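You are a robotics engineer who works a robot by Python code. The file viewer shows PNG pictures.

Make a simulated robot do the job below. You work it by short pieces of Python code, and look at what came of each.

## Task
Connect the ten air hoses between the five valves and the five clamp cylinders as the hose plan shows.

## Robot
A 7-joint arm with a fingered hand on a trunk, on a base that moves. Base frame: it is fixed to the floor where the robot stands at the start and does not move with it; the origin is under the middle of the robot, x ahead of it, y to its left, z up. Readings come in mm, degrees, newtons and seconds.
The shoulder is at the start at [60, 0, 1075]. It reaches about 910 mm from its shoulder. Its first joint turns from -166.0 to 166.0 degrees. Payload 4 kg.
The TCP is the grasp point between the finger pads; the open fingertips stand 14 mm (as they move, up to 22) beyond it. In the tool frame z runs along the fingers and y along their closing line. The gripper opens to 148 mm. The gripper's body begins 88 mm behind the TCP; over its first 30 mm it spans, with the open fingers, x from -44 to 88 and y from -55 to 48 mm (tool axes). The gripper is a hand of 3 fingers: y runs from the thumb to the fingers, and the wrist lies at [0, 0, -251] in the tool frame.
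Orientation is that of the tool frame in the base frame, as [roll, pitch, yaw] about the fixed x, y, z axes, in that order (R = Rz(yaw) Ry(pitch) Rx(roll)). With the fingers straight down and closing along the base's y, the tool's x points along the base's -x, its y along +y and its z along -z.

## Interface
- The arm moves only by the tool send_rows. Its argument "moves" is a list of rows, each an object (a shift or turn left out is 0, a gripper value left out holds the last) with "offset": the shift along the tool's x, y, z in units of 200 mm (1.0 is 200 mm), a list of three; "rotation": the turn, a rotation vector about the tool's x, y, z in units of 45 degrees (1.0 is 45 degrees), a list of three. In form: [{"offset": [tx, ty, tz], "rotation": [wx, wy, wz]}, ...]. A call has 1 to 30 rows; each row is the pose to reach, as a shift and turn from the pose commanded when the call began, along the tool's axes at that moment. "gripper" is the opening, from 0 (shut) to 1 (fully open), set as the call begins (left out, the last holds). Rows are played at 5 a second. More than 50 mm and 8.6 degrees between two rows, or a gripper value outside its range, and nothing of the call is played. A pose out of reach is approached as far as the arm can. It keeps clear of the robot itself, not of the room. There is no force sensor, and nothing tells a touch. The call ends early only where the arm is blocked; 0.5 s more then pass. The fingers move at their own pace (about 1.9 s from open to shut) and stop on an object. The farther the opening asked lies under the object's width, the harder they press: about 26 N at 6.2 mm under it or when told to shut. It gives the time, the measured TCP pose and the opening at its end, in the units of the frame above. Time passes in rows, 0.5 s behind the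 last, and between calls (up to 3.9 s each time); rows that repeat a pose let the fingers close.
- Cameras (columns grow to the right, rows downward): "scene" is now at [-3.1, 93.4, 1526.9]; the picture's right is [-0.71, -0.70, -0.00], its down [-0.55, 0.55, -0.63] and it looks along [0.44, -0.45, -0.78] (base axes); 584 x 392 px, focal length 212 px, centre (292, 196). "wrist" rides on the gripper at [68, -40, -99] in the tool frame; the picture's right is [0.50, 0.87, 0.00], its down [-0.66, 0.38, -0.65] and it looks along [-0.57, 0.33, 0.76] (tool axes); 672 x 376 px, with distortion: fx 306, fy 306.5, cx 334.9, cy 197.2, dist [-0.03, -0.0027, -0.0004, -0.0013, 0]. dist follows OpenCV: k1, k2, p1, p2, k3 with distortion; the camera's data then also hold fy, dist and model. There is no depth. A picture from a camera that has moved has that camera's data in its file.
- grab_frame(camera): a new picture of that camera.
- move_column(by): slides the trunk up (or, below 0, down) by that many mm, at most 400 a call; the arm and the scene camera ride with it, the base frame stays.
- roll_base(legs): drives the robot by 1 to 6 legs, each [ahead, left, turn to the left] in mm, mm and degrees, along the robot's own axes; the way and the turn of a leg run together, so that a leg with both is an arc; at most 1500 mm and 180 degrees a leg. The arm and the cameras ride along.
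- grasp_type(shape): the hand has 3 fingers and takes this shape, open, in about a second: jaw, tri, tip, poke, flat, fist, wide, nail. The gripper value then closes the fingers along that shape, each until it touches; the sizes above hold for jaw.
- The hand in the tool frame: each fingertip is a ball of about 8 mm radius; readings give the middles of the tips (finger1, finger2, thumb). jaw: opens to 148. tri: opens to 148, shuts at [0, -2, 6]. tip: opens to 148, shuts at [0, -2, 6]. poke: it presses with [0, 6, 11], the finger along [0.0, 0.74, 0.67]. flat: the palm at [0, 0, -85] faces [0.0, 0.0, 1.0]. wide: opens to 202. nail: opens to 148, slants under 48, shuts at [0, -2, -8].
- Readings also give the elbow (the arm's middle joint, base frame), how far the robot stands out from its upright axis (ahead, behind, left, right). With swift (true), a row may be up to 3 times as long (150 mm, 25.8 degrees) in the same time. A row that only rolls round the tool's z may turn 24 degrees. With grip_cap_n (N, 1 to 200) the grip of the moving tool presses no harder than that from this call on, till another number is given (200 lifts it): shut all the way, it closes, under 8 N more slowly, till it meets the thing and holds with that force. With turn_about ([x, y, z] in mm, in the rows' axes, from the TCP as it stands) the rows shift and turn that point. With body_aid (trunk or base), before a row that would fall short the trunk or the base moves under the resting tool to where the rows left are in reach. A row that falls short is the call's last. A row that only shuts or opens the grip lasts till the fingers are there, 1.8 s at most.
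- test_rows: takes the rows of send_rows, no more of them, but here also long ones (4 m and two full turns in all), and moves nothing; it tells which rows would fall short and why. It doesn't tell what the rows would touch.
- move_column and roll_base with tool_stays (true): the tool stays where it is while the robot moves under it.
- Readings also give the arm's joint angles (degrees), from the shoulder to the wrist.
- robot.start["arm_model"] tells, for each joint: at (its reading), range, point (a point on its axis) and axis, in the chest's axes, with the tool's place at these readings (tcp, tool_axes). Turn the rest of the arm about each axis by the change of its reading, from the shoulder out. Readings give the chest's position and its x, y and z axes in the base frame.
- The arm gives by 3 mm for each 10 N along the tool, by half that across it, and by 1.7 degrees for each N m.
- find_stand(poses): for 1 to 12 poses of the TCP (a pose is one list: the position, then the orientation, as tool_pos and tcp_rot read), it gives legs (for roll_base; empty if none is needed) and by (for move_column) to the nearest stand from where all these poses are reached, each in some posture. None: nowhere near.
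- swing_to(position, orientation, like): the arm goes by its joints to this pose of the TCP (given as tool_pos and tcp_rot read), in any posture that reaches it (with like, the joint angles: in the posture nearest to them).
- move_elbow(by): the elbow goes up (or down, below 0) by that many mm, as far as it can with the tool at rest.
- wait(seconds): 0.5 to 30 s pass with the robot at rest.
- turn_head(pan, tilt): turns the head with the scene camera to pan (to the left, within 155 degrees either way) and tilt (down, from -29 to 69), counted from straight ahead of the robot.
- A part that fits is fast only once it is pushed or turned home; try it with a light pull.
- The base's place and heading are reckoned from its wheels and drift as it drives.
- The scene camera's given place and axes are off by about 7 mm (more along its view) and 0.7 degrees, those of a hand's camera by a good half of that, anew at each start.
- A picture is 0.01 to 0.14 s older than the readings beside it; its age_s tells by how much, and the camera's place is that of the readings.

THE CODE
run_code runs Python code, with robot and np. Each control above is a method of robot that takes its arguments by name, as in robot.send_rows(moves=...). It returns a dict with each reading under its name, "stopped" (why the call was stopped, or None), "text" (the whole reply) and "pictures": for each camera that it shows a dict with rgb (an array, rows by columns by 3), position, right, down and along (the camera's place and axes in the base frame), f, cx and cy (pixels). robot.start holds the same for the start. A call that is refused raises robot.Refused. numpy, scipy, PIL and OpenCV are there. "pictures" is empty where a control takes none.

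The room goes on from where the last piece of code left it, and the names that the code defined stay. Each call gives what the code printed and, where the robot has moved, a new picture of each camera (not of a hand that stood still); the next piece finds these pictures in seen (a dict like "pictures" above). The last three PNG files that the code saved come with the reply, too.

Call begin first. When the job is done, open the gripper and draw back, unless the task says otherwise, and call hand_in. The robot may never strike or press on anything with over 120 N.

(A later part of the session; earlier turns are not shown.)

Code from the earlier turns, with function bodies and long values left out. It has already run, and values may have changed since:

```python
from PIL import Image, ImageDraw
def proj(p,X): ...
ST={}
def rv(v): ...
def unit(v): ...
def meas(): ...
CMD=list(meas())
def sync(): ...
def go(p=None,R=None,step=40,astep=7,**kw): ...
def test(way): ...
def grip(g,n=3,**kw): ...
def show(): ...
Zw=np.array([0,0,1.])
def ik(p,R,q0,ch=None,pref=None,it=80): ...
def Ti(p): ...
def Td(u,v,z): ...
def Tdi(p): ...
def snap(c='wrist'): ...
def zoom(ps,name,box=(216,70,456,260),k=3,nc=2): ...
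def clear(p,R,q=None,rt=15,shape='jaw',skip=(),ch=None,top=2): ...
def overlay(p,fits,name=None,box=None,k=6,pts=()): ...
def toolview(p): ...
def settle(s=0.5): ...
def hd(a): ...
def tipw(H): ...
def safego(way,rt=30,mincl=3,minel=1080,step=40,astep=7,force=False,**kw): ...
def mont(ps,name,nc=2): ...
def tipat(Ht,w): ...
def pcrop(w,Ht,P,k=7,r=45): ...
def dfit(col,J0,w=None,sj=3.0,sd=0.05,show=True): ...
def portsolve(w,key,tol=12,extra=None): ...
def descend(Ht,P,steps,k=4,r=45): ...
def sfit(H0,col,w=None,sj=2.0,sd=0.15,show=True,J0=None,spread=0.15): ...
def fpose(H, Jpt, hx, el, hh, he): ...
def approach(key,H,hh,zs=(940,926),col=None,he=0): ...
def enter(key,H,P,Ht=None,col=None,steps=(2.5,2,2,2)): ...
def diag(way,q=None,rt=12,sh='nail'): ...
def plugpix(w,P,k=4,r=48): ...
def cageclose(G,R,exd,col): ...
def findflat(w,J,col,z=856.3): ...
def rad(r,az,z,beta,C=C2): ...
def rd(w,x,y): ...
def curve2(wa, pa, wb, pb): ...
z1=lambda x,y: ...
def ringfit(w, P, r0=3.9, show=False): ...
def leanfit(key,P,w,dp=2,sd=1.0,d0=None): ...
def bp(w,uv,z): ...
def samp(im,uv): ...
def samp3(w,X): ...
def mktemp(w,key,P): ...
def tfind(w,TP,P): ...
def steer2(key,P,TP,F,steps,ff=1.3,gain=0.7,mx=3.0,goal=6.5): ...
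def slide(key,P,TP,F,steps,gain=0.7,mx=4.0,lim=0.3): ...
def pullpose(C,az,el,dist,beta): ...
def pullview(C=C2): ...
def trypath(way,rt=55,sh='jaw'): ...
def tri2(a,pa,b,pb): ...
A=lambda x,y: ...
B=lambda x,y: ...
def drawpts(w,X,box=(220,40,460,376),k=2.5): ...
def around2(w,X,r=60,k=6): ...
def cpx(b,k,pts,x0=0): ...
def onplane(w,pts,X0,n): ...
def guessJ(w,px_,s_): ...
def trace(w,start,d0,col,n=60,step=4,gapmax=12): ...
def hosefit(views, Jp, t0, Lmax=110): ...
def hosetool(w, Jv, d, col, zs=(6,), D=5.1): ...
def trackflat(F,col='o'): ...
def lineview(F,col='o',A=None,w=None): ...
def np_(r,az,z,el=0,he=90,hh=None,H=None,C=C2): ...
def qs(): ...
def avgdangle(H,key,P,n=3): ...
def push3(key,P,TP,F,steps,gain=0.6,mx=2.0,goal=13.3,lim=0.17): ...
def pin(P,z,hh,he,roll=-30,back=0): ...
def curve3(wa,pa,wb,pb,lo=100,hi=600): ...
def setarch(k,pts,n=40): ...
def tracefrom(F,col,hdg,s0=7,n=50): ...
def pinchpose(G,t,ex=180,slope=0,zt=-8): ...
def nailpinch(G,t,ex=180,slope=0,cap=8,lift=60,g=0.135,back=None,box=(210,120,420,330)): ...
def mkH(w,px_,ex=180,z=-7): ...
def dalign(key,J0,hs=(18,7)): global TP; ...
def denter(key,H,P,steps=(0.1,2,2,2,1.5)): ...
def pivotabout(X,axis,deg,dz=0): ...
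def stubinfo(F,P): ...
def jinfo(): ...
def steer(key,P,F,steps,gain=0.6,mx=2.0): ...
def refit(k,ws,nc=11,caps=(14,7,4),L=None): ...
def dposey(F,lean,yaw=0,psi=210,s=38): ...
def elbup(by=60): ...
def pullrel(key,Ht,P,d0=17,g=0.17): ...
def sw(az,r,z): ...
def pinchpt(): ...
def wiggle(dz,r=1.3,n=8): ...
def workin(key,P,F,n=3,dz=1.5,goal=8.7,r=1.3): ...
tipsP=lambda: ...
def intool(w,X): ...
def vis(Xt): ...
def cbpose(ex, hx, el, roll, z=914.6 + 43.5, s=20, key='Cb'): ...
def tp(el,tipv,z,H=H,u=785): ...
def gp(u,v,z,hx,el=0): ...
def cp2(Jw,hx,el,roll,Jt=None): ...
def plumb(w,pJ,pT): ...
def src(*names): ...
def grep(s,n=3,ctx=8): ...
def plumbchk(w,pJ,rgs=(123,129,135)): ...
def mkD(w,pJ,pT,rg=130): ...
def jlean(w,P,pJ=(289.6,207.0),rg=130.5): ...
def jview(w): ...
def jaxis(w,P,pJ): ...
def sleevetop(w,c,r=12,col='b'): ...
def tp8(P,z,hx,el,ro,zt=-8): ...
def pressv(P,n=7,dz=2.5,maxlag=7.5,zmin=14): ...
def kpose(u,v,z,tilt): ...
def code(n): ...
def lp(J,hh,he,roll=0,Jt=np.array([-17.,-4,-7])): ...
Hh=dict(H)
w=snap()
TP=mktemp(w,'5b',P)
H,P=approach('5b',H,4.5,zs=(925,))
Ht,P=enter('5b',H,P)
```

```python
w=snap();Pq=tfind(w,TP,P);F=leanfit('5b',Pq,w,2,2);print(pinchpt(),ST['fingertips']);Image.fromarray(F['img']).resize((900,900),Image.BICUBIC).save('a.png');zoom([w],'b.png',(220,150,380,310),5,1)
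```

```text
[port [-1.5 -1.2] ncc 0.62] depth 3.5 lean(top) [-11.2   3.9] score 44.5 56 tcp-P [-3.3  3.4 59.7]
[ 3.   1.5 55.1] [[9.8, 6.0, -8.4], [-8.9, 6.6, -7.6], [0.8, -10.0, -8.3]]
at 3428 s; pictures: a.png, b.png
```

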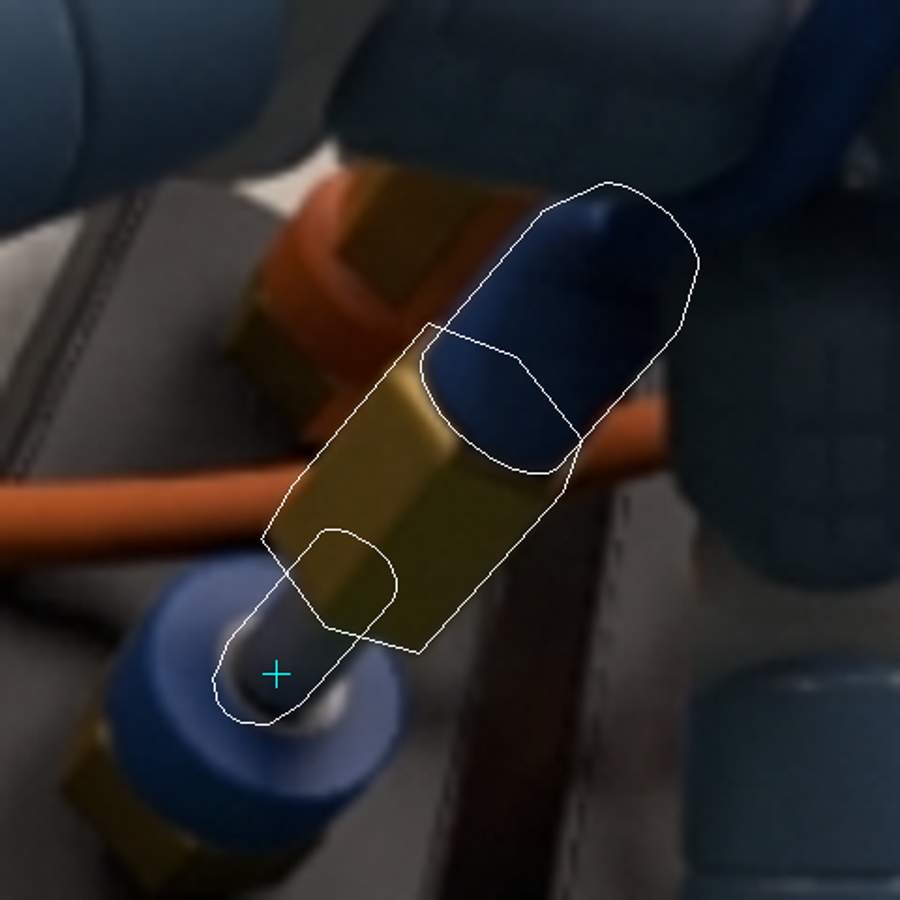

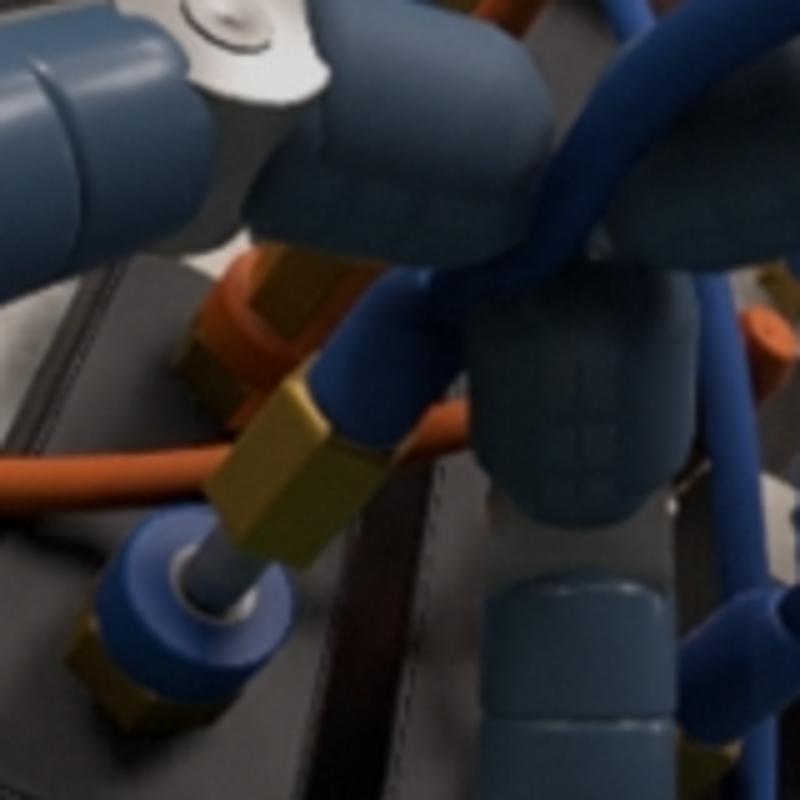

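```python
P=P+Td(-0.6,-0.3,0)
go(CMD[0]+Td(3,-1.5,1.5),step=1.5);w=snap();Pq=tfind(w,TP,P);F=leanfit('5b',Pq,w,2.5,2)
F=steer('5b',P,F,(-0.5,0,0),gain=0.7,mx=2.2);print(pinchpt())
```

```text
[port [ 0.3 -0.9] ncc 0.60] depth 3.2 lean(top) [-10.1   2.3] score 45.4 54 tcp-P [-2.9  3.8 60.4]
[port [ 0.1 -0.7] ncc 0.60] depth 3.9 lean(top) [-7.6  4.3] score 40.0 49 tcp-P [-1.3  1.8 60.8]
    gap 4.3 lag [-3.6  3.1  1.9]
[port [ 0.9 -1.6] ncc 0.59] depth 3.8 lean(top) [-4.1  4.3] score 46.8 57 tcp-P [ 1.3  3.6 62. ]
    gap 4.3 lag [-2.4  5.8  3.1]
[port [ 0.9 -1.6] ncc 0.60] depth 4.0 lean(top) [-4.9  5. ] score 48.6 58 tcp-P [ 1.3  3.6 62. ]
    gap 4.3 lag [-3.9  7.3  3.1]
[ 9.4  2.4 57.3]
at 3431 s; pictures: scene, wrist, a.png
```

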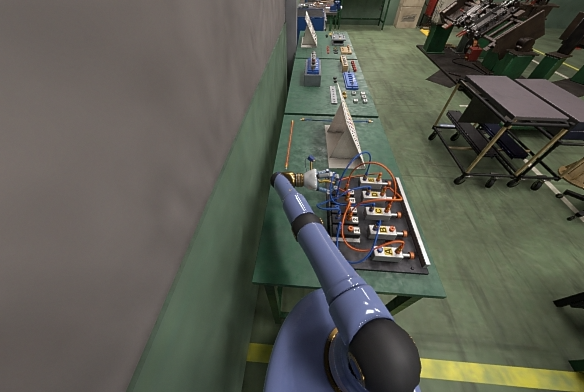

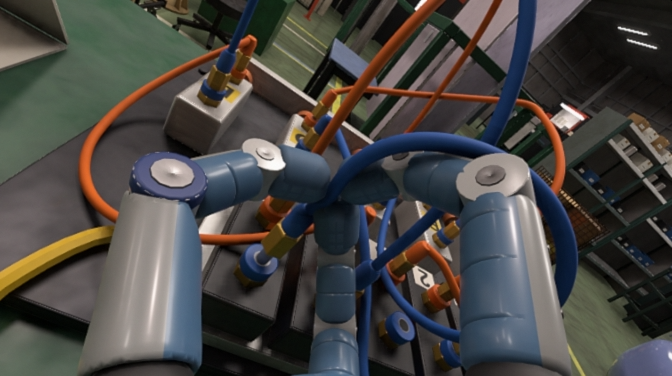

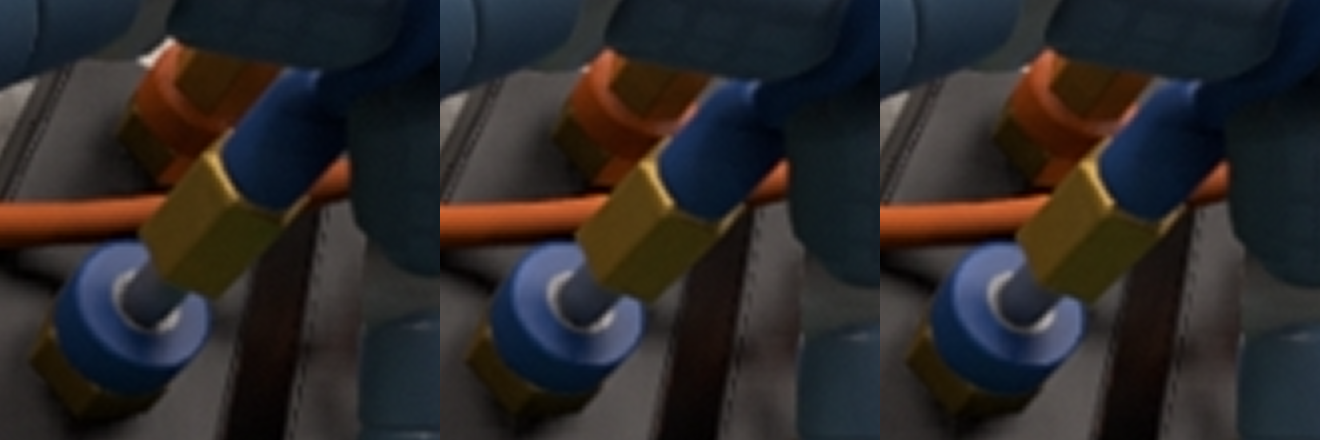

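```python
show();print(ST.get('trunk travel left (down, up)'))
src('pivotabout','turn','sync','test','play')
p0,R0=meas()
for dh in (0,2,4,6):
    X=P+[0,0,45];R_=rv(Zw*dh)@R0;p_=X+rv(Zw*dh)@(p0-X)+Td(2,-3,-6);q,e,a=ik(p_,R_,np.array(ST['joint angles'],float),None,it=60);print(dh,q.round(),round(e,1),clear(p_,R_,q,12,'nail',top=2))
```

```text
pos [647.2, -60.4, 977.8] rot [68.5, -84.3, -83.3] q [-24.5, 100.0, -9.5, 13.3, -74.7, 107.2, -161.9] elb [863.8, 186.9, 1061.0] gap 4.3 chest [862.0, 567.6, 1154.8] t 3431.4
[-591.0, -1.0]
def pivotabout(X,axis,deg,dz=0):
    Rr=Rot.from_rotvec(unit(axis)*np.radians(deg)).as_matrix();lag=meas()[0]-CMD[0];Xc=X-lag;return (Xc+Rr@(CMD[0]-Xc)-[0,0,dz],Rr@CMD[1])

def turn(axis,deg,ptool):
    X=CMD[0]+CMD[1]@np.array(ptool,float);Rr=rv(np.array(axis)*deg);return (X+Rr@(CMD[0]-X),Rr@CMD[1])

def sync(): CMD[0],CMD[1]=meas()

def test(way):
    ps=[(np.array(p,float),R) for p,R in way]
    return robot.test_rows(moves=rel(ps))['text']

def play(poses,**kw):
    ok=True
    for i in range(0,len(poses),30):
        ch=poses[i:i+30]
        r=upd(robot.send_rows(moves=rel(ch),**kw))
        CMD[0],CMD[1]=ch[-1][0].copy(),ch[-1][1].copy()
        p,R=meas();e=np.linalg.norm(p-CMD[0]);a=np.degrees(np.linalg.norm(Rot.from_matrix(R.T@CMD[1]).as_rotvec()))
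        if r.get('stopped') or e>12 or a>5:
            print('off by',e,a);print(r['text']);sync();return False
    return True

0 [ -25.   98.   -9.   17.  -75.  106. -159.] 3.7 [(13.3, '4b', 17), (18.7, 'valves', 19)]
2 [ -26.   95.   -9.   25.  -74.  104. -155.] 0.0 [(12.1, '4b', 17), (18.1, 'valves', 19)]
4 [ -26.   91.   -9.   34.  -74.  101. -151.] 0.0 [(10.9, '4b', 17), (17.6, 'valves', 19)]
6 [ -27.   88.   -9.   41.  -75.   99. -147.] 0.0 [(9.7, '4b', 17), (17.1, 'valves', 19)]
at 3431 s; pictures: none, as the robot has not moved
```

```python
p0,R0=meas();X=P+Td(-3,3,45);R_=rv(Zw*5)@CMD[1];p_=X+rv(Zw*5)@(p0-X)+Td(1.5,-1.5,-1.5)
go(p_,R_,step=1.5,astep=1);settle(0.5);qs();w=snap();Pq=tfind(w,TP,P);F=leanfit('5b',Pq,w,3.5,2,F['d']);print(Tdi(meas()[0]-CMD[0]),pinchpt())
F=steer('5b',P,F,(0,0),gain=0.7,mx=2.0);print(pinchpt());qs()
```

```text
[-26, 85, -6, 45, -77, 101, -145] gap 4.3
[port [ 0.2 -0.6] ncc 0.72] depth 0.8 lean(top) [-7.6 12.4] score 52.8 62 tcp-P [-0.4  9.6 63.7]
[-3.7  7.4  3.2] [ 7.2  9.4 58.9]
[port [-0.5 -1.2] ncc 0.69] depth 1.3 lean(top) [-6.7 10.2] score 45.0 57 tcp-P [ 0.4  8.  63. ]
    gap 4.3 lag [-4.6  6.8  2.5]
[port [ 1.4 -2.2] ncc 0.64] depth 3.7 lean(top) [-6.7  8.7] score 45.9 55 tcp-P [ 0.7  6.  61.9]
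    gap 4.3 lag [-4.   7.   1.4]
[ 9.1  5.6 57.1]
[-26, 86, -6, 43, -77, 100, -146] gap 4.3
at 3435 s; pictures: scene, wrist, a.png
```

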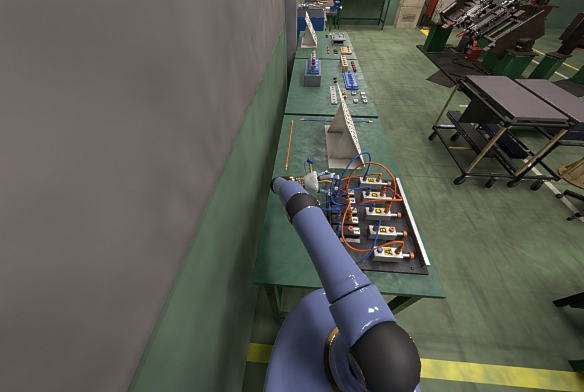

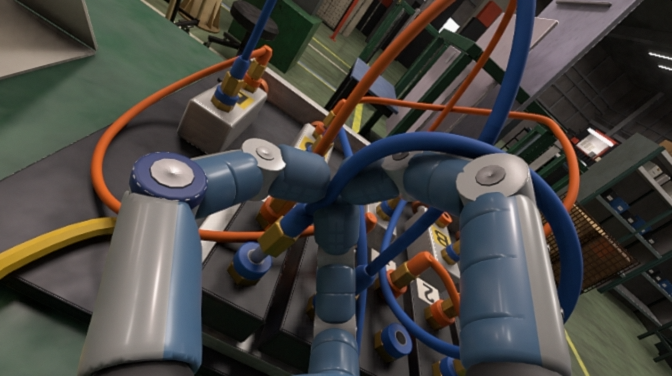

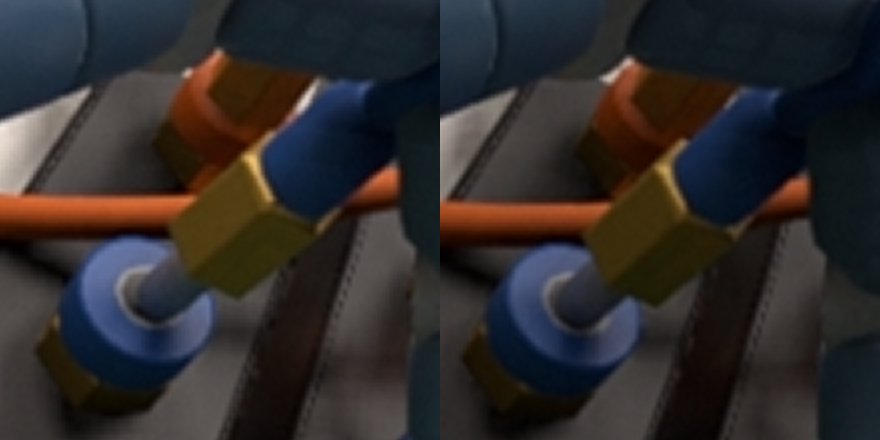

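```python
sync();CMD[0]=CMD[0]-[0,0,1.2]
F=steer('5b',P,F,(0,0,0),gain=0.8,mx=2.6);print(pinchpt());qs()
```

```text
[port [3.  0.1] ncc 0.65] depth 3.5 lean(top) [-0.8  6.9] score 38.6 52 tcp-P [ 0.7  3.9 63.1]
    gap 4.3 lag [-1.3  0.2  2.4]
[port [0.6 0.4] ncc 0.66] depth 3.8 lean(top) [-6.5  4.1] score 34.2 47 tcp-P [ 1.8  0.1 62.9]
    gap 4.3 lag [-1.1 -0.1  2.2]
[port [-0.6 -0.8] ncc 0.61] depth 3.1 lean(top) [-0.2  0.4] score 31.8 36 tcp-P [ 5.  -0.4 61. ]
    gap 4.3 lag [-1.3 -0.4  0.3]
[11.9 -0.8 56.2]
[-26, 88, -6, 38, -77, 101, -149] gap 4.3
at 3437 s; pictures: scene, wrist, a.png
```

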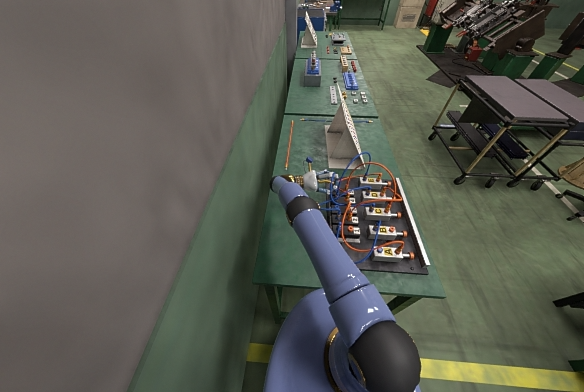

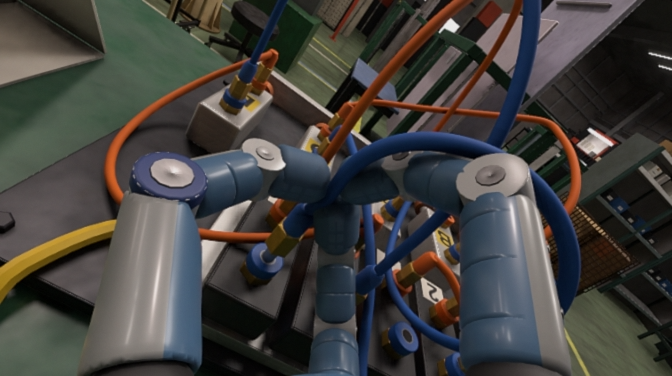

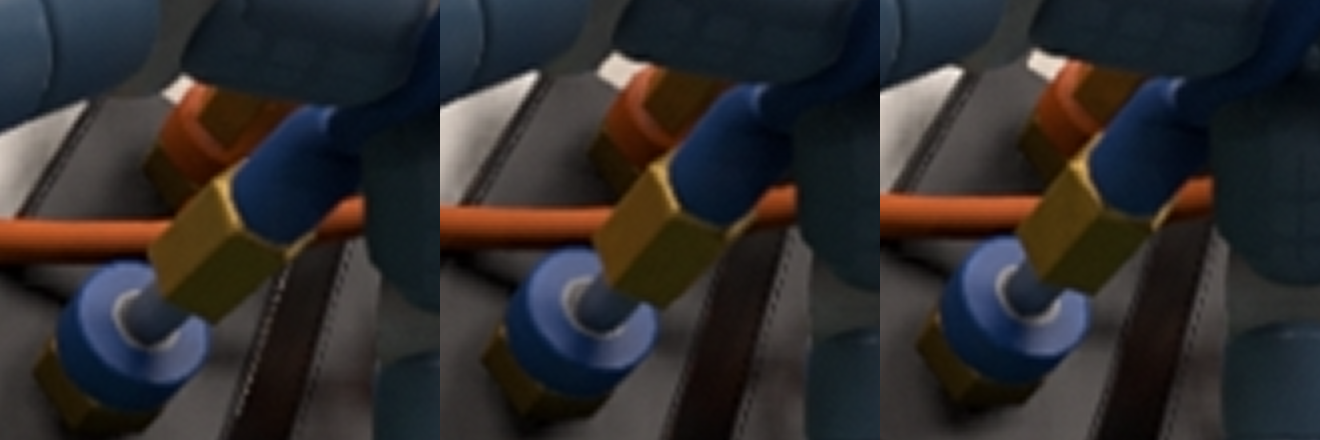

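```python
ims=[];ax=np.cross(Zw,hd(189))
print('he',np.degrees(np.arcsin(-CMD[1][2,2])))
for i in range(4):
    X=P-F['d']*(43.5-F['depth']);x_=pivotabout(X,ax,6);e=F['d']*[1,1,0]*40*0.6;e=e*min(1,1.5/max(1e-6,np.linalg.norm(e)))
    go(x_[0]+e,x_[1],step=1.5,astep=1.5);w=snap();Pq=tfind(w,TP,P);Pq=P+np.clip(Pq-P,-1.2,1.2);F=leanfit('5b',Pq,w,F['depth'],2,F['d']);print('   he %.0f'%np.degrees(np.arcsin(-CMD[1][2,2])),pinchpt(),ST['finger_gap']);ims.append(plugpix(w,P+[0,0,10],4,55))
    if F['depth']<1.5 or np.linalg.norm(F['d'][:2])>0.2: break
mont(ims,'a.png',4)
```

```text
he -2.2536473889131083
[port [0.4 0.4] ncc 0.69] depth 3.4 lean(top) [-1.1 -0.1] score 32.0 44 tcp-P [ 2.3 -1.9 62.1]
   he 4 [10.6 -1.1 58.1] 4.3
[port [ 1.  -1.1] ncc 0.71] depth 1.7 lean(top) [ 5.1 -1.6] score 37.7 45 tcp-P [ 0.8  1.  61.7]
   he 10 [10.1  0.5 58.6] 4.3
[port [ 1.5 -0. ] ncc 0.68] depth 6.3 lean(top) [-5.   2.3] score 30.6 39 tcp-P [-3.  -0.9 63.1]
   he 16 [ 6.9 -0.4 60.8] 4.3
[port [0.5 0.1] ncc 0.69] depth 6.4 lean(top) [-1.1 -0.1] score 20.5 26 tcp-P [-3.2 -3.4 64. ]
   he 22 [ 6.1 -2.7 62.6] 4.4
at 3443 s; pictures: scene, wrist, a.png
```

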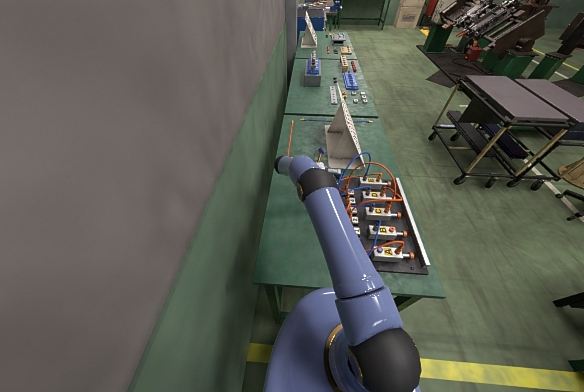

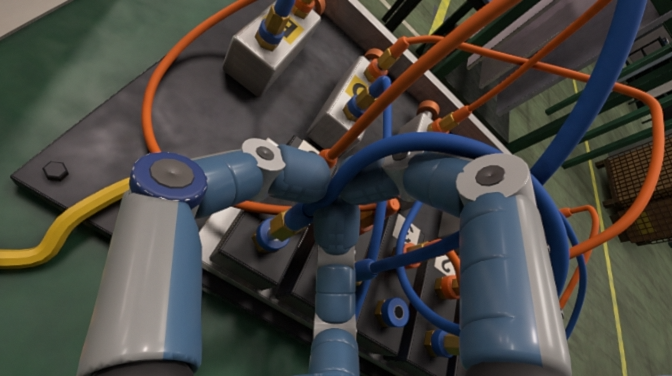

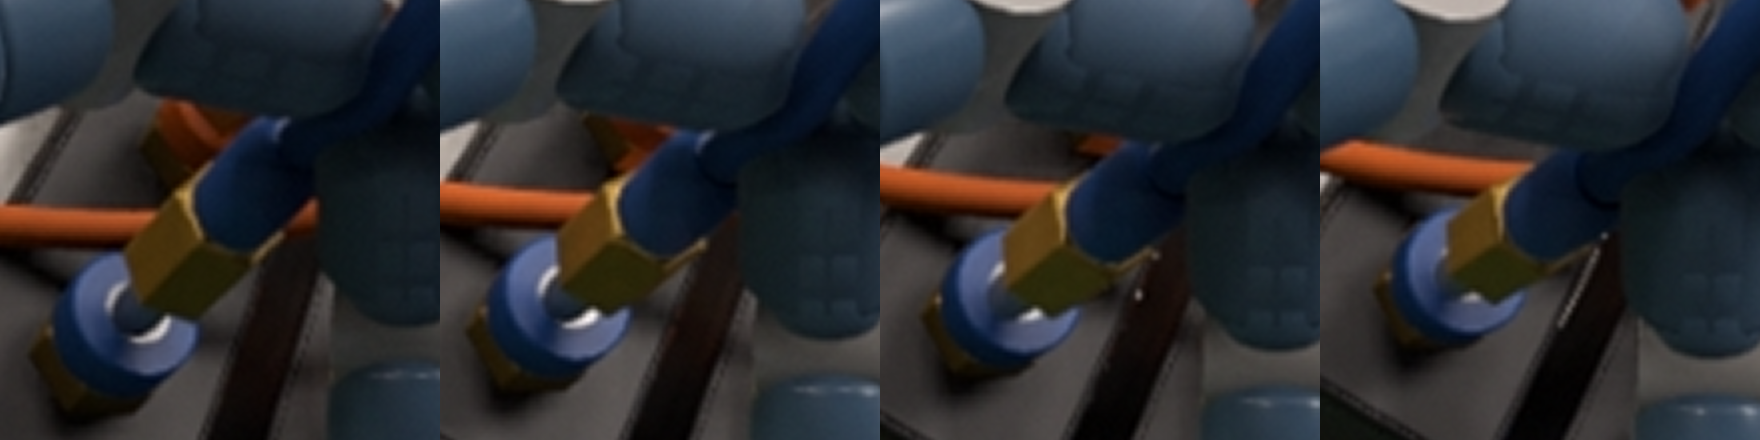

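```python
go(CMD[0]+[0,0,8],step=2)
Hv=dict(J=np.array([-19.3,-3,-3.7]),d=unit(np.array([-0.97,-0.1,0.21])));Hv['tip']=Hv['J']+46*Hv['d']
Pt=Ti(P);safego([fpose(Hv,(Pt[0],Pt[1],928+46),0,90,9,0)],12,step=3,astep=2,minel=1000);settle(1.2);qs()
H=sfit(Hv,'b',sj=1.5,sd=0.2);Pn=portsolve(H['w'],'5b');print('P',Tdi(Pn-P),'tip-P',Tdi(tipw(H)[0]-Pn));Image.fromarray(H['img']).save('b.png');print(pinchpt(),Tdi(tipw(H)[0]-46*tipw(H)[1]-P))
```

```text
err 0 marg 22(q6) q [-23, 75, -1, 52, -72, 93, -147] clear (14.0, '4b', 18) at 1/2 soft (-7, 'Eb4b', 15) elb 1210
[-23, 74, -1, 52, -72, 93, -147] gap 4.4
hold tip [-62.3  -6.   10.4] J [-18.3  -2.9  -2.6] d [-95.6  -6.8  28.4] world [ -8.2   1.6 -99.6] score 34.0 44 sd [0.7 0.2 0.7] gap 4.4
solve n 2 True d [-4.4 -1.5  0. ] rot [ 0.  -0.   0.1] rms 0.0
P [-0.  -1.7 -0.2] tip-P [-6.3  0.1 16.8]
[ 1.3  0.6 75.9] [-2.5 -2.4 62.4]
at 3446 s; pictures: scene, wrist, b.png
```

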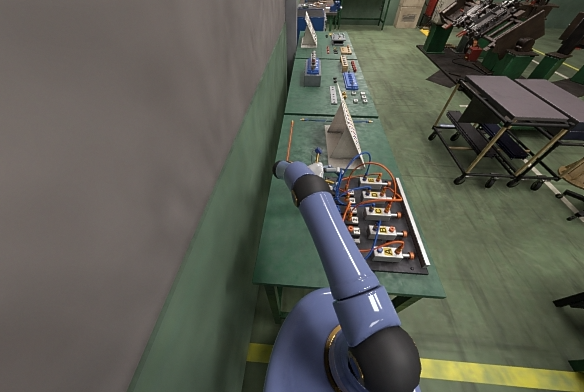

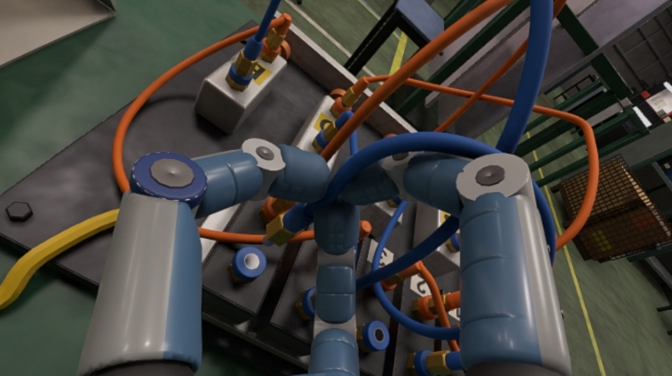

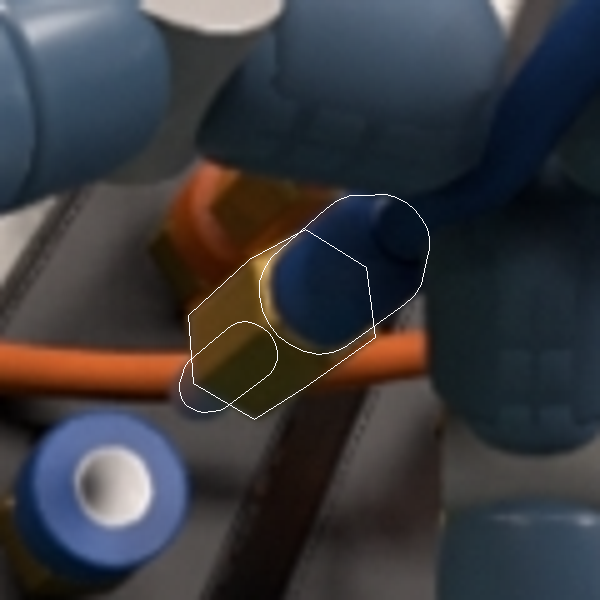

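```python
w=H['w'];H2=dfit('b',np.array([-19.,-3,-2.5]),w,sj=1.5,sd=0.03);tv=toolview(w)
Image.fromarray(overlay(tv,[H2],box=(235,185,325,275),k=9)).save('a.png');P=Pn;print(Tdi(tipw(H2)[0]-P))
```

```text
dangle tip [-61.7  -7.1   8.5] J [-17.1  -1.5  -1.1] off [ 0.1 -1.3] score 34.5 44 sd [0.8 0.2 0.7]
[-4.3 -0.7 17.7]
at 3446 s; pictures: a.png
```

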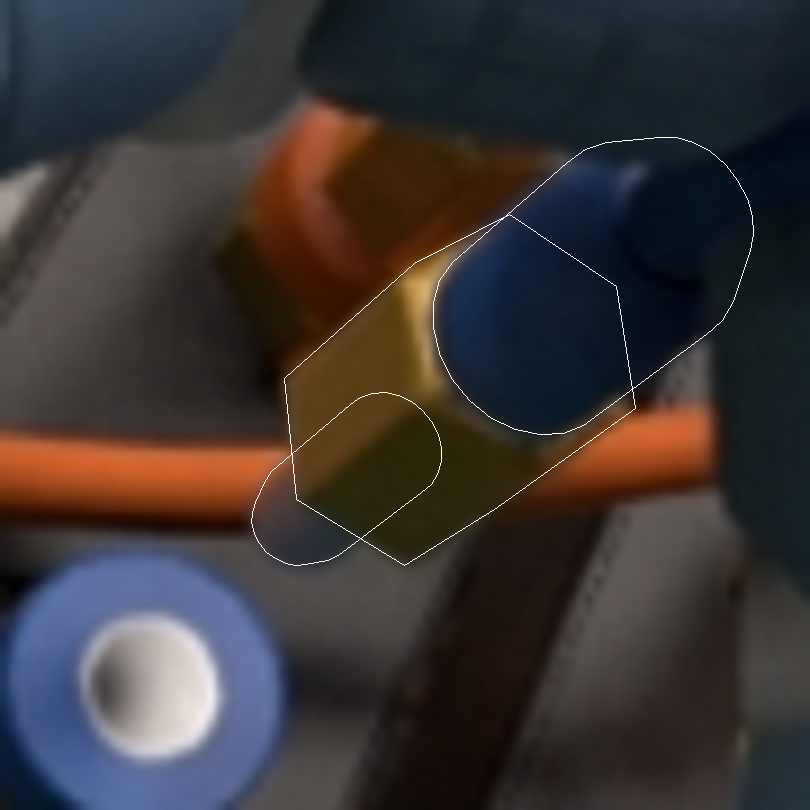

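```python
TP=mktemp(w,'5b',P);Ht=dict(tip=H2['tip'],d=H2['d'])
e=P-tipat(Ht,w)[0];go(CMD[0]+[e[0],e[1],e[2]+8],step=2);settle(1.2)
w=snap();Pr=portsolve(w,'5b');Pr2=tfind(w,TP,P);e=Pr2-tipat(Ht,w)[0];print(Tdi(Pr-P),Tdi(e));i1=pcrop(w,Ht,Pr2,7,36)
go(CMD[0]+[e[0],e[1],e[2]+3.5],step=1.5);settle(1.2)
w=snap();Pr2=tfind(w,TP,P);e=Pr2-tipat(Ht,w)[0];print(Tdi(e));mont([i1,pcrop(w,Ht,Pr2,7,36)],'a.png',2)
```

```text
solve n 1 False d [-2.8 -1.2  0. ] rot [ 0. -0.  0.] rms 0.0
[port [1.5 0.8] ncc 0.88] [ 1.6  0.3 -0. ] [ 1.5 -0.4 -6.9]
[port [1.4 1.8] ncc 0.80] [-0.7  0.1 -4.4]
at 3453 s; pictures: scene, wrist, a.png
```

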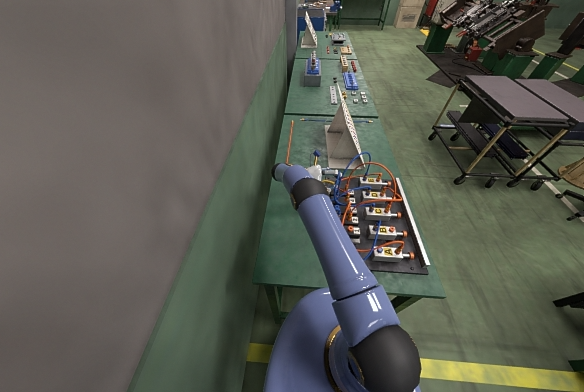

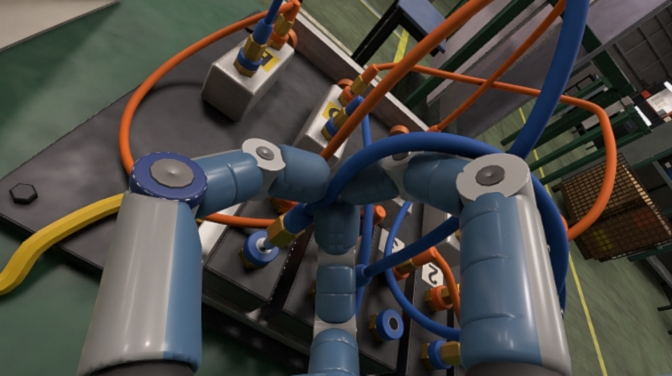

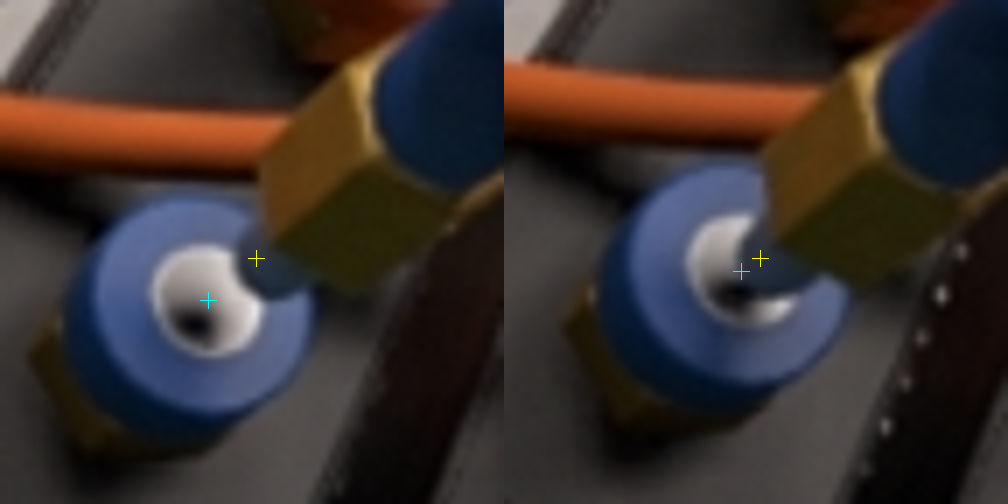

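```python
P=Pr2.copy();go(CMD[0]+[e[0],e[1],0]+Td(0,-0.4,0),step=1)
descend(Ht,P,(2.5,2,2,1.5),k=5,r=36)
print(grip(0,n=2,grip_cap_n=20));w=snap();Pq=tfind(w,TP,P);F=leanfit('5b',Pq,w,3.5,2);print(pinchpt());Image.fromarray(F['img']).save('b.png')
```

```text
cmd 0.4 meas -1.2 lag [0.3 0.2 1.6] gap 4.4
cmd 2.4 meas 1.0 lag [0.1 1.4 1.4] gap 4.4
cmd 4.4 meas 2.5 lag [-0.1  0.1  1.9] gap 4.4
cmd 5.9 meas 3.9 lag [0.5 0.8 2. ] gap 4.4
(4.3, [[7.6, 6.5, -8.8], [-7.2, 6.5, -8.8], [0.4, -9.5, -8.9]])
[port [ 0.4 -0.7] ncc 0.63] depth 4.9 lean(top) [-3.7  1.7] score 29.1 36 tcp-P [-3.9  1.4 58.2]
[ 5.9  1.  56.6]
at 3457 s; pictures: scene, wrist, a.png, b.png
```

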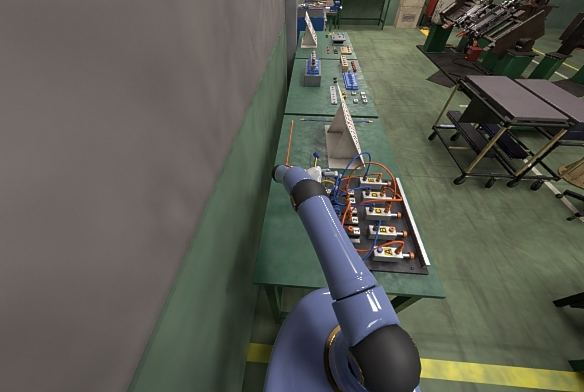

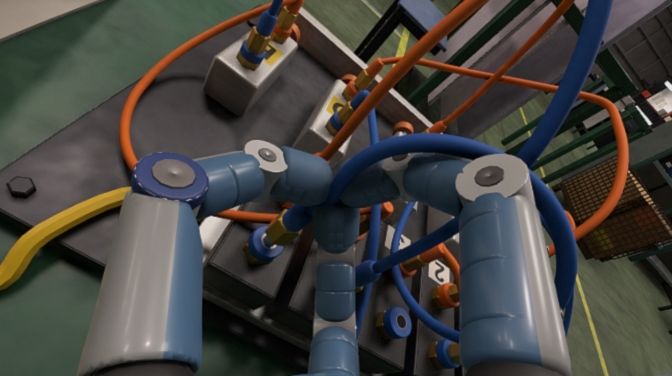

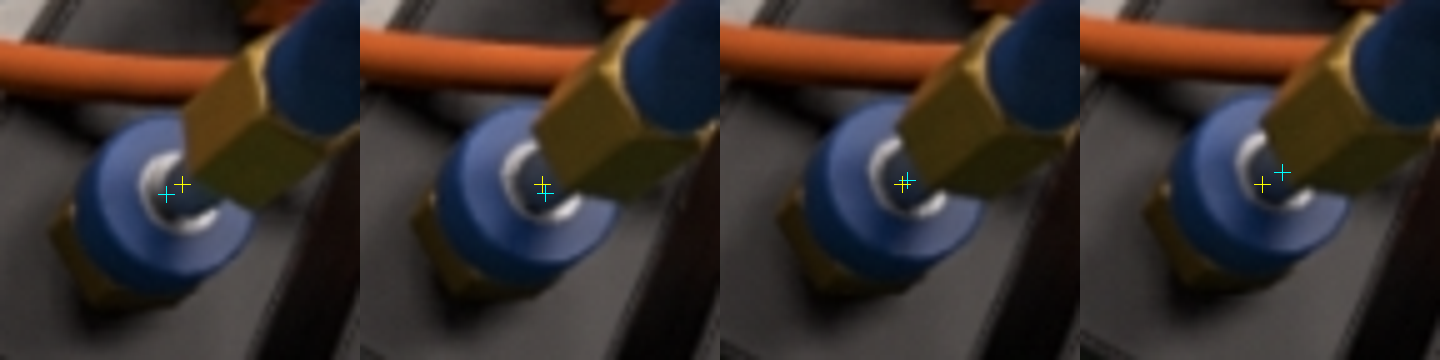

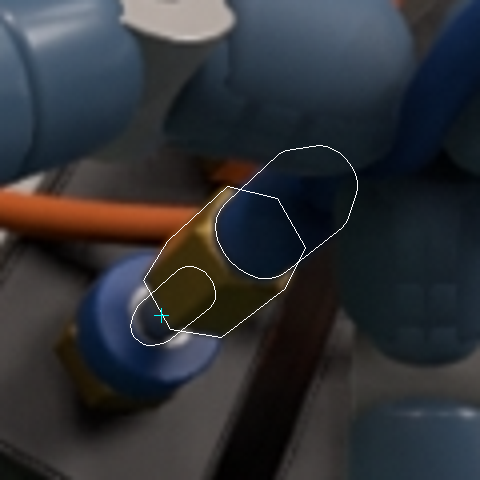

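```python
go(CMD[0]+Td(2,-1,0),step=1);F=workin('5b',P,F,n=3,dz=1.3)
```

```text
[port [ 0.8 -0.9] ncc 0.61] depth 5.4 lean(top) [0.7 0.2] score 29.3 36 tcp-P [-1.4 -0.1 57.9]
   pinch [ 9.1 -0.9 56. ] 4.2 lag [1.5 0.3 2.6]
[port [-0.7  0.2] ncc 0.58] depth 6.1 lean(top) [-0.5  0.4] score 29.6 36 tcp-P [-1.6  0.4 57.4]
   pinch [ 7.3  0.6 55.5] 4.2 lag [0.2 1.9 3.4]
[port [ 0.3 -0.9] ncc 0.50] depth 8.4 lean(top) [ 0.  -0.4] score 33.4 39 tcp-P [-1.3 -0.7 56.2]
   pinch [ 8.5 -1.8 53.7] 4.3 lag [ 1.3 -0.   3.5]
at 3466 s; pictures: scene, wrist, a.png
```

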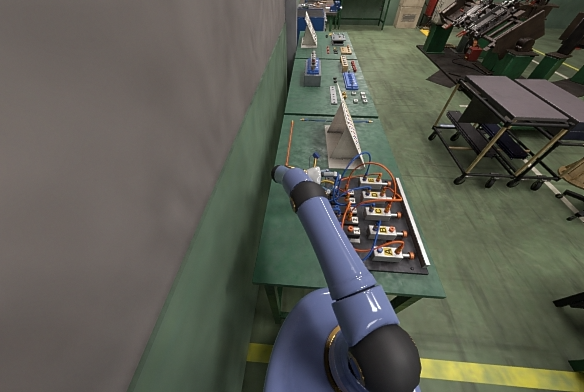

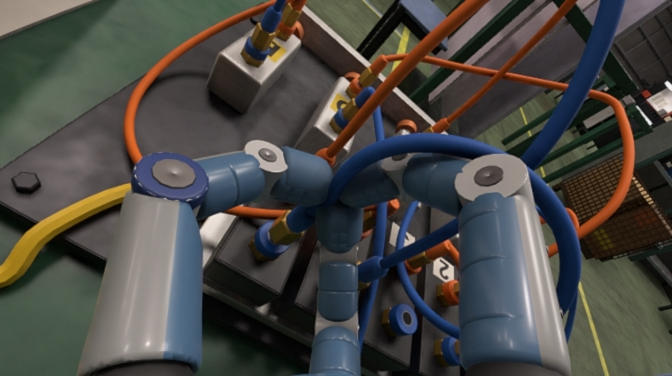

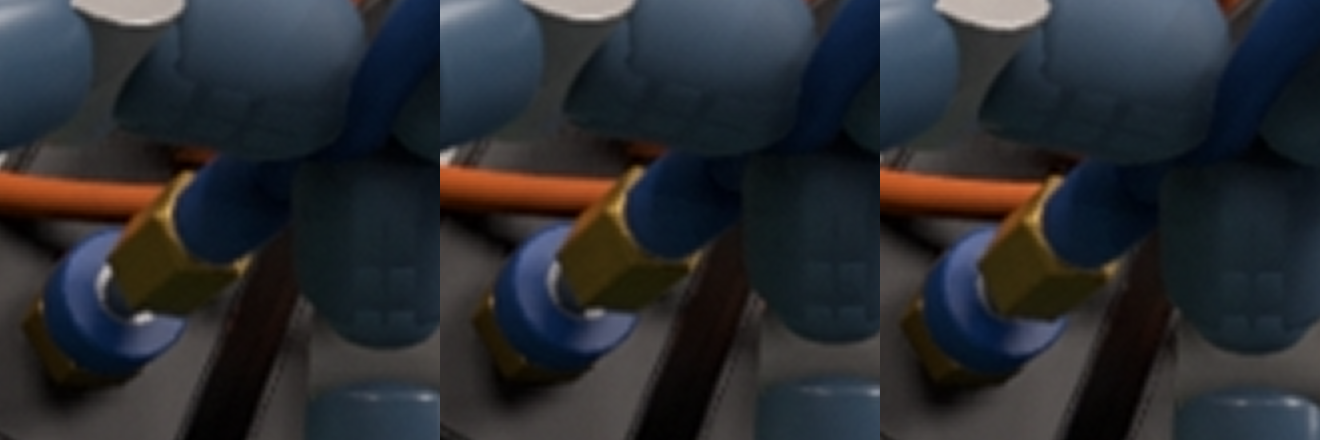

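```python
F=workin('5b',P,F,n=2,dz=1.5,goal=13)
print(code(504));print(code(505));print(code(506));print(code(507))
```

```text
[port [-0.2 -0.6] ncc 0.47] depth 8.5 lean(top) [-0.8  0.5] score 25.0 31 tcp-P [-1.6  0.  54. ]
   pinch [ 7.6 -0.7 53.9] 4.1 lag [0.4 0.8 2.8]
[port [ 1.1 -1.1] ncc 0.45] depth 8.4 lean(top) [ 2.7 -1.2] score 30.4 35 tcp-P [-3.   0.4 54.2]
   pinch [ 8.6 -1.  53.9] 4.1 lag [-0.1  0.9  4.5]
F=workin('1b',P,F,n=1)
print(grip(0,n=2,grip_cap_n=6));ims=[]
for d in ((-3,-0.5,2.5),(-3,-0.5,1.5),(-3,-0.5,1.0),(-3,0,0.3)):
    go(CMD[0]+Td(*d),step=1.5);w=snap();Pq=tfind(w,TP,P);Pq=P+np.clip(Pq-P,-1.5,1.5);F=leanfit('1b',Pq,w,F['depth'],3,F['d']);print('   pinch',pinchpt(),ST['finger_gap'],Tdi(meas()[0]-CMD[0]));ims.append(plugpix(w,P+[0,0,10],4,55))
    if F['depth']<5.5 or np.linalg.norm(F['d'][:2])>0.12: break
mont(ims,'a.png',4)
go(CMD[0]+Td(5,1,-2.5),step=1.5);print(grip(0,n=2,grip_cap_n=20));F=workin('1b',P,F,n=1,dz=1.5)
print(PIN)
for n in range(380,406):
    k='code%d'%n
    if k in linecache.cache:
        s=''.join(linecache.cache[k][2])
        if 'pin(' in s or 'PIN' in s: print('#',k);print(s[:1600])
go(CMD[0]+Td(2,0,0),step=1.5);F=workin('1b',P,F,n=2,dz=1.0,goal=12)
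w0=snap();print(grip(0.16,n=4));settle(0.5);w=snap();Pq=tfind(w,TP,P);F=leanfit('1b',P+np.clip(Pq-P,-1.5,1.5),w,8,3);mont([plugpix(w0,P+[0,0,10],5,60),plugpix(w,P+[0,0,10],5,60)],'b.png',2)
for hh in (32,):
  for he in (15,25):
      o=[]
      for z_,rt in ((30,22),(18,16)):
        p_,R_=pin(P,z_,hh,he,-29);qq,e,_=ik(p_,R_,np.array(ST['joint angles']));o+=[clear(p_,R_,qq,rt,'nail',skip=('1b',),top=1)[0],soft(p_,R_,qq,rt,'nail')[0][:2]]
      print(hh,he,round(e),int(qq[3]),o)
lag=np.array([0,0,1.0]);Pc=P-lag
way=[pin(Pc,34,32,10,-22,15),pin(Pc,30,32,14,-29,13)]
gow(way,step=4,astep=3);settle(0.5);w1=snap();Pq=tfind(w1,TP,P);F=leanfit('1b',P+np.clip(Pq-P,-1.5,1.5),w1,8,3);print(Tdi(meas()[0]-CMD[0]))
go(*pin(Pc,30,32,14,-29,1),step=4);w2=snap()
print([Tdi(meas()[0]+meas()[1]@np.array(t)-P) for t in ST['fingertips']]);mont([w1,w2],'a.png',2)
at 3471 s; pictures: scene, wrist, a.png
```

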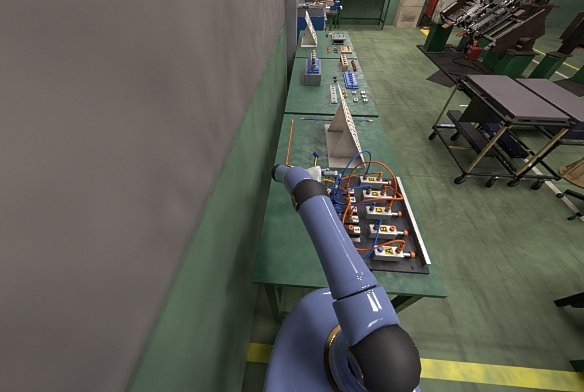

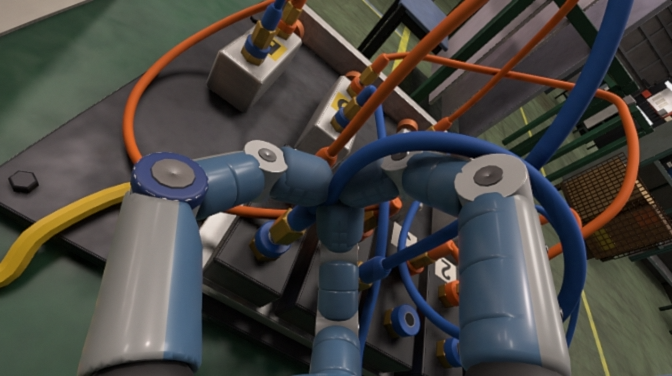

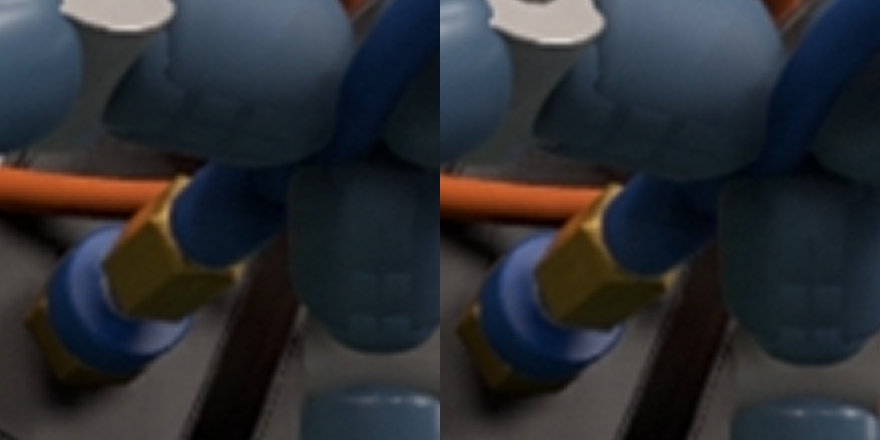

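```python
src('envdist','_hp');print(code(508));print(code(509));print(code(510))
q0=np.array(ST['joint angles'],float)
for hh in (-6,-2,2,6):
  for he in (20,30,38,46):
    for ro in (-29,):
      o=[]
      for z_,rt in ((29,20),(19,15)):
        p_,R_=pin(P,z_,hh,he,ro,3);qq,e,_=ik(p_,R_,q0,None,it=80);o+=[clear(p_,R_,qq,rt,'nail',skip=('5b',),top=1)[0]]
      print(hh,he,round(e),qq.round().astype(int).tolist(),o)
```

```text
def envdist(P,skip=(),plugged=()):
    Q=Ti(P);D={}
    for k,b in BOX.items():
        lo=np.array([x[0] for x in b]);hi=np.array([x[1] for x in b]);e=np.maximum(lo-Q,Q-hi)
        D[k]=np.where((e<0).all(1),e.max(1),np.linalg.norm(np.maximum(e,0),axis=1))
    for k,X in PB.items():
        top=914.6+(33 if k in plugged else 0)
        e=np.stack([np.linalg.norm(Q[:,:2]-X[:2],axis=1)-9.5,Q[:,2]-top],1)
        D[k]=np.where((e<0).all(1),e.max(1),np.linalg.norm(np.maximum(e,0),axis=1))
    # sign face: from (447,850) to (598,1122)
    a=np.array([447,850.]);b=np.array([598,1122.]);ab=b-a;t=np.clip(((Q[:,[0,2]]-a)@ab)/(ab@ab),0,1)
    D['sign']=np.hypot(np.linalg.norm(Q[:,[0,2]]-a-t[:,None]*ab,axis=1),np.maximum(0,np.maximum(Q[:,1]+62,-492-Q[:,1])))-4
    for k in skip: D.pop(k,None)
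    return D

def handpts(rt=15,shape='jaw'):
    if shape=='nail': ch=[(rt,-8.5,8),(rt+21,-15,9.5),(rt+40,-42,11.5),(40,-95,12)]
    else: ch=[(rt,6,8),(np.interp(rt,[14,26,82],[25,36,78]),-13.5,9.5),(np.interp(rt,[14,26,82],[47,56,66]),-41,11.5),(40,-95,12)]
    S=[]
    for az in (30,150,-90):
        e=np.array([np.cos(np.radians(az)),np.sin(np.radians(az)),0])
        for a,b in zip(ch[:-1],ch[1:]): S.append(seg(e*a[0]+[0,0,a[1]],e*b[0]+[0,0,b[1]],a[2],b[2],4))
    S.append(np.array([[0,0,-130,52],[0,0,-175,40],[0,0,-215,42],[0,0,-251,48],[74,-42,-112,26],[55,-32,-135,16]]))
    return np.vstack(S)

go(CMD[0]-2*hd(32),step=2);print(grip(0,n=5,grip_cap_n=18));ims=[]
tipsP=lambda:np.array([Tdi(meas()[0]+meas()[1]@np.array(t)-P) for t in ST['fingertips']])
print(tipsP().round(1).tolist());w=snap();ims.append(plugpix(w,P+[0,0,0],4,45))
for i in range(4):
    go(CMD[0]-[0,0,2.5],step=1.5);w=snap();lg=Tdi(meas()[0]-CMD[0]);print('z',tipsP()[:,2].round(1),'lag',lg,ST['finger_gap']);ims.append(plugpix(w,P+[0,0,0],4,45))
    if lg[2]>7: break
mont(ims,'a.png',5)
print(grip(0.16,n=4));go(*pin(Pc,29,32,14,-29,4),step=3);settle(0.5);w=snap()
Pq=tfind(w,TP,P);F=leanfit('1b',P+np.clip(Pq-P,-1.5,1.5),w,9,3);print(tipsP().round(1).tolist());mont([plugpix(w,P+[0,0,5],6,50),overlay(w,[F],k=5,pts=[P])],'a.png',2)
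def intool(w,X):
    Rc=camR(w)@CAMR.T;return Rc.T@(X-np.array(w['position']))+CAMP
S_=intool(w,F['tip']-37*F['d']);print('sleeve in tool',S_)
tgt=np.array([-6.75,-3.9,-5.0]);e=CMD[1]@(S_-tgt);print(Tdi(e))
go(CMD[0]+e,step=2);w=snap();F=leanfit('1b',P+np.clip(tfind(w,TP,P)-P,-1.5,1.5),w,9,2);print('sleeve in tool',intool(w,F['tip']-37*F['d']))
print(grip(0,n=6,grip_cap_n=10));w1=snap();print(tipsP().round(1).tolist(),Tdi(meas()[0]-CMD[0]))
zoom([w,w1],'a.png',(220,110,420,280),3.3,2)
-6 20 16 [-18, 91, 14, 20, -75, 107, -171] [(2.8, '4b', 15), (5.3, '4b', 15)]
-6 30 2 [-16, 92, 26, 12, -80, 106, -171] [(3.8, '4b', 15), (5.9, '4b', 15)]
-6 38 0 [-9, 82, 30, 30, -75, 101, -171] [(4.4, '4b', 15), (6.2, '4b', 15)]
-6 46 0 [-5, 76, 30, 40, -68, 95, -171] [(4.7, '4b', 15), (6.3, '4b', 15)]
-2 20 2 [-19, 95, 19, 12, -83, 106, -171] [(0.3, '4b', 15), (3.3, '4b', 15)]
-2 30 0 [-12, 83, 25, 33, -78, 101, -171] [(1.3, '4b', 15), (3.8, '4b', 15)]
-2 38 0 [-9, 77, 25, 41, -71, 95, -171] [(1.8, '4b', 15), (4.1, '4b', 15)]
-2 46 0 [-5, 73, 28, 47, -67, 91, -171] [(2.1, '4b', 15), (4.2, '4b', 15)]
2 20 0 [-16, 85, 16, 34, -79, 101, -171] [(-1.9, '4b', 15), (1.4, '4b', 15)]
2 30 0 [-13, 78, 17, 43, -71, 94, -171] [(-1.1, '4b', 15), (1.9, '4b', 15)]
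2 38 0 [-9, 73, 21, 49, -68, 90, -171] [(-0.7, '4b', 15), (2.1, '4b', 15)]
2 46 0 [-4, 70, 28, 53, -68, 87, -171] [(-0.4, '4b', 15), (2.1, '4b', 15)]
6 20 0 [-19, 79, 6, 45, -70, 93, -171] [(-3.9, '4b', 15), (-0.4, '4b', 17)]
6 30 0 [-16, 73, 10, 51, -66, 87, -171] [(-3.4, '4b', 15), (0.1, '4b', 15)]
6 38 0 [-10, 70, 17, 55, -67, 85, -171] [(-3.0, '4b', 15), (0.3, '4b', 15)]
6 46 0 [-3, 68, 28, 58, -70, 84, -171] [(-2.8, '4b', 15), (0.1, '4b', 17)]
at 3471 s; pictures: none, as the robot has not moved
```

```python
go(CMD[0]+[0,0,3],step=1.5);w0=snap();print(grip(0.16,n=4));settle(0.5);w=snap();Pq=tfind(w,TP,P);F=leanfit('5b',P+np.clip(Pq-P,-1.5,1.5),w,8,3)
Pc=P-[0,0,1.5]
way=[pin(Pc,42,6,20,-15,16),pin(Pc,32,0,30,-29,16),pin(Pc,29,-2,32,-29,3),pin(Pc,17,-2,32,-29,3)]
print(test(way));diag(way,rt=20)
```

```text
(24.3, [[17.4, 9.6, -7.8], [-18.0, 10.2, -8.1], [0.1, -19.9, -8.4]])
[port [ 0.9 -1.1] ncc 0.45] depth 8.8 lean(top) [-1.1 -0.4] score 28.3 35 tcp-P [-3.4  0.5 52.9]
would fall short: row 3 (row 3: joint 7 at its end (1 is at the shoulder); short by 3.0 mm and 1.0 degrees; another posture of the arm reaches the last pose; with body_aid the robot looks for a place from which the rows are in reach)
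fingertips at the last pose, as now bent (base frame): [[634.0, -57.0, 959.0], [656.0, -47.0, 932.0], [643.0, -80.0, 933.0]]
[624. 148. 965.] wr [ 858.  172. 1051.] [-21, 76, 5, 47, -69, 94, -158] err 0 (8.6, '4b', 15) [(4, 'Eb4b', 12), (25, 'Db2b', 19)]
[622. 145. 956.] wr [ 839.  145. 1081.] [-15, 78, 16, 37, -70, 98, -171] err 4 (8.7, '4b', 15) [(2, 'Eb4b', 9), (28, 'Db2b', 15)]
[611. 146. 946.] wr [ 823.  138. 1079.] [-11, 80, 25, 36, -76, 100, -171] err 3 (1.4, '4b', 15) [(-2, 'Eb4b', 10), (19, 'Db2b', 15)]
[611. 146. 934.] wr [ 823.  138. 1067.] [-11, 82, 29, 35, -80, 101, -171] err 3 (1.4, '4b', 15) [(-8, 'Eb4b', 10), (14, 'Db2b', 17)]
at 3474 s; pictures: scene, wrist
```

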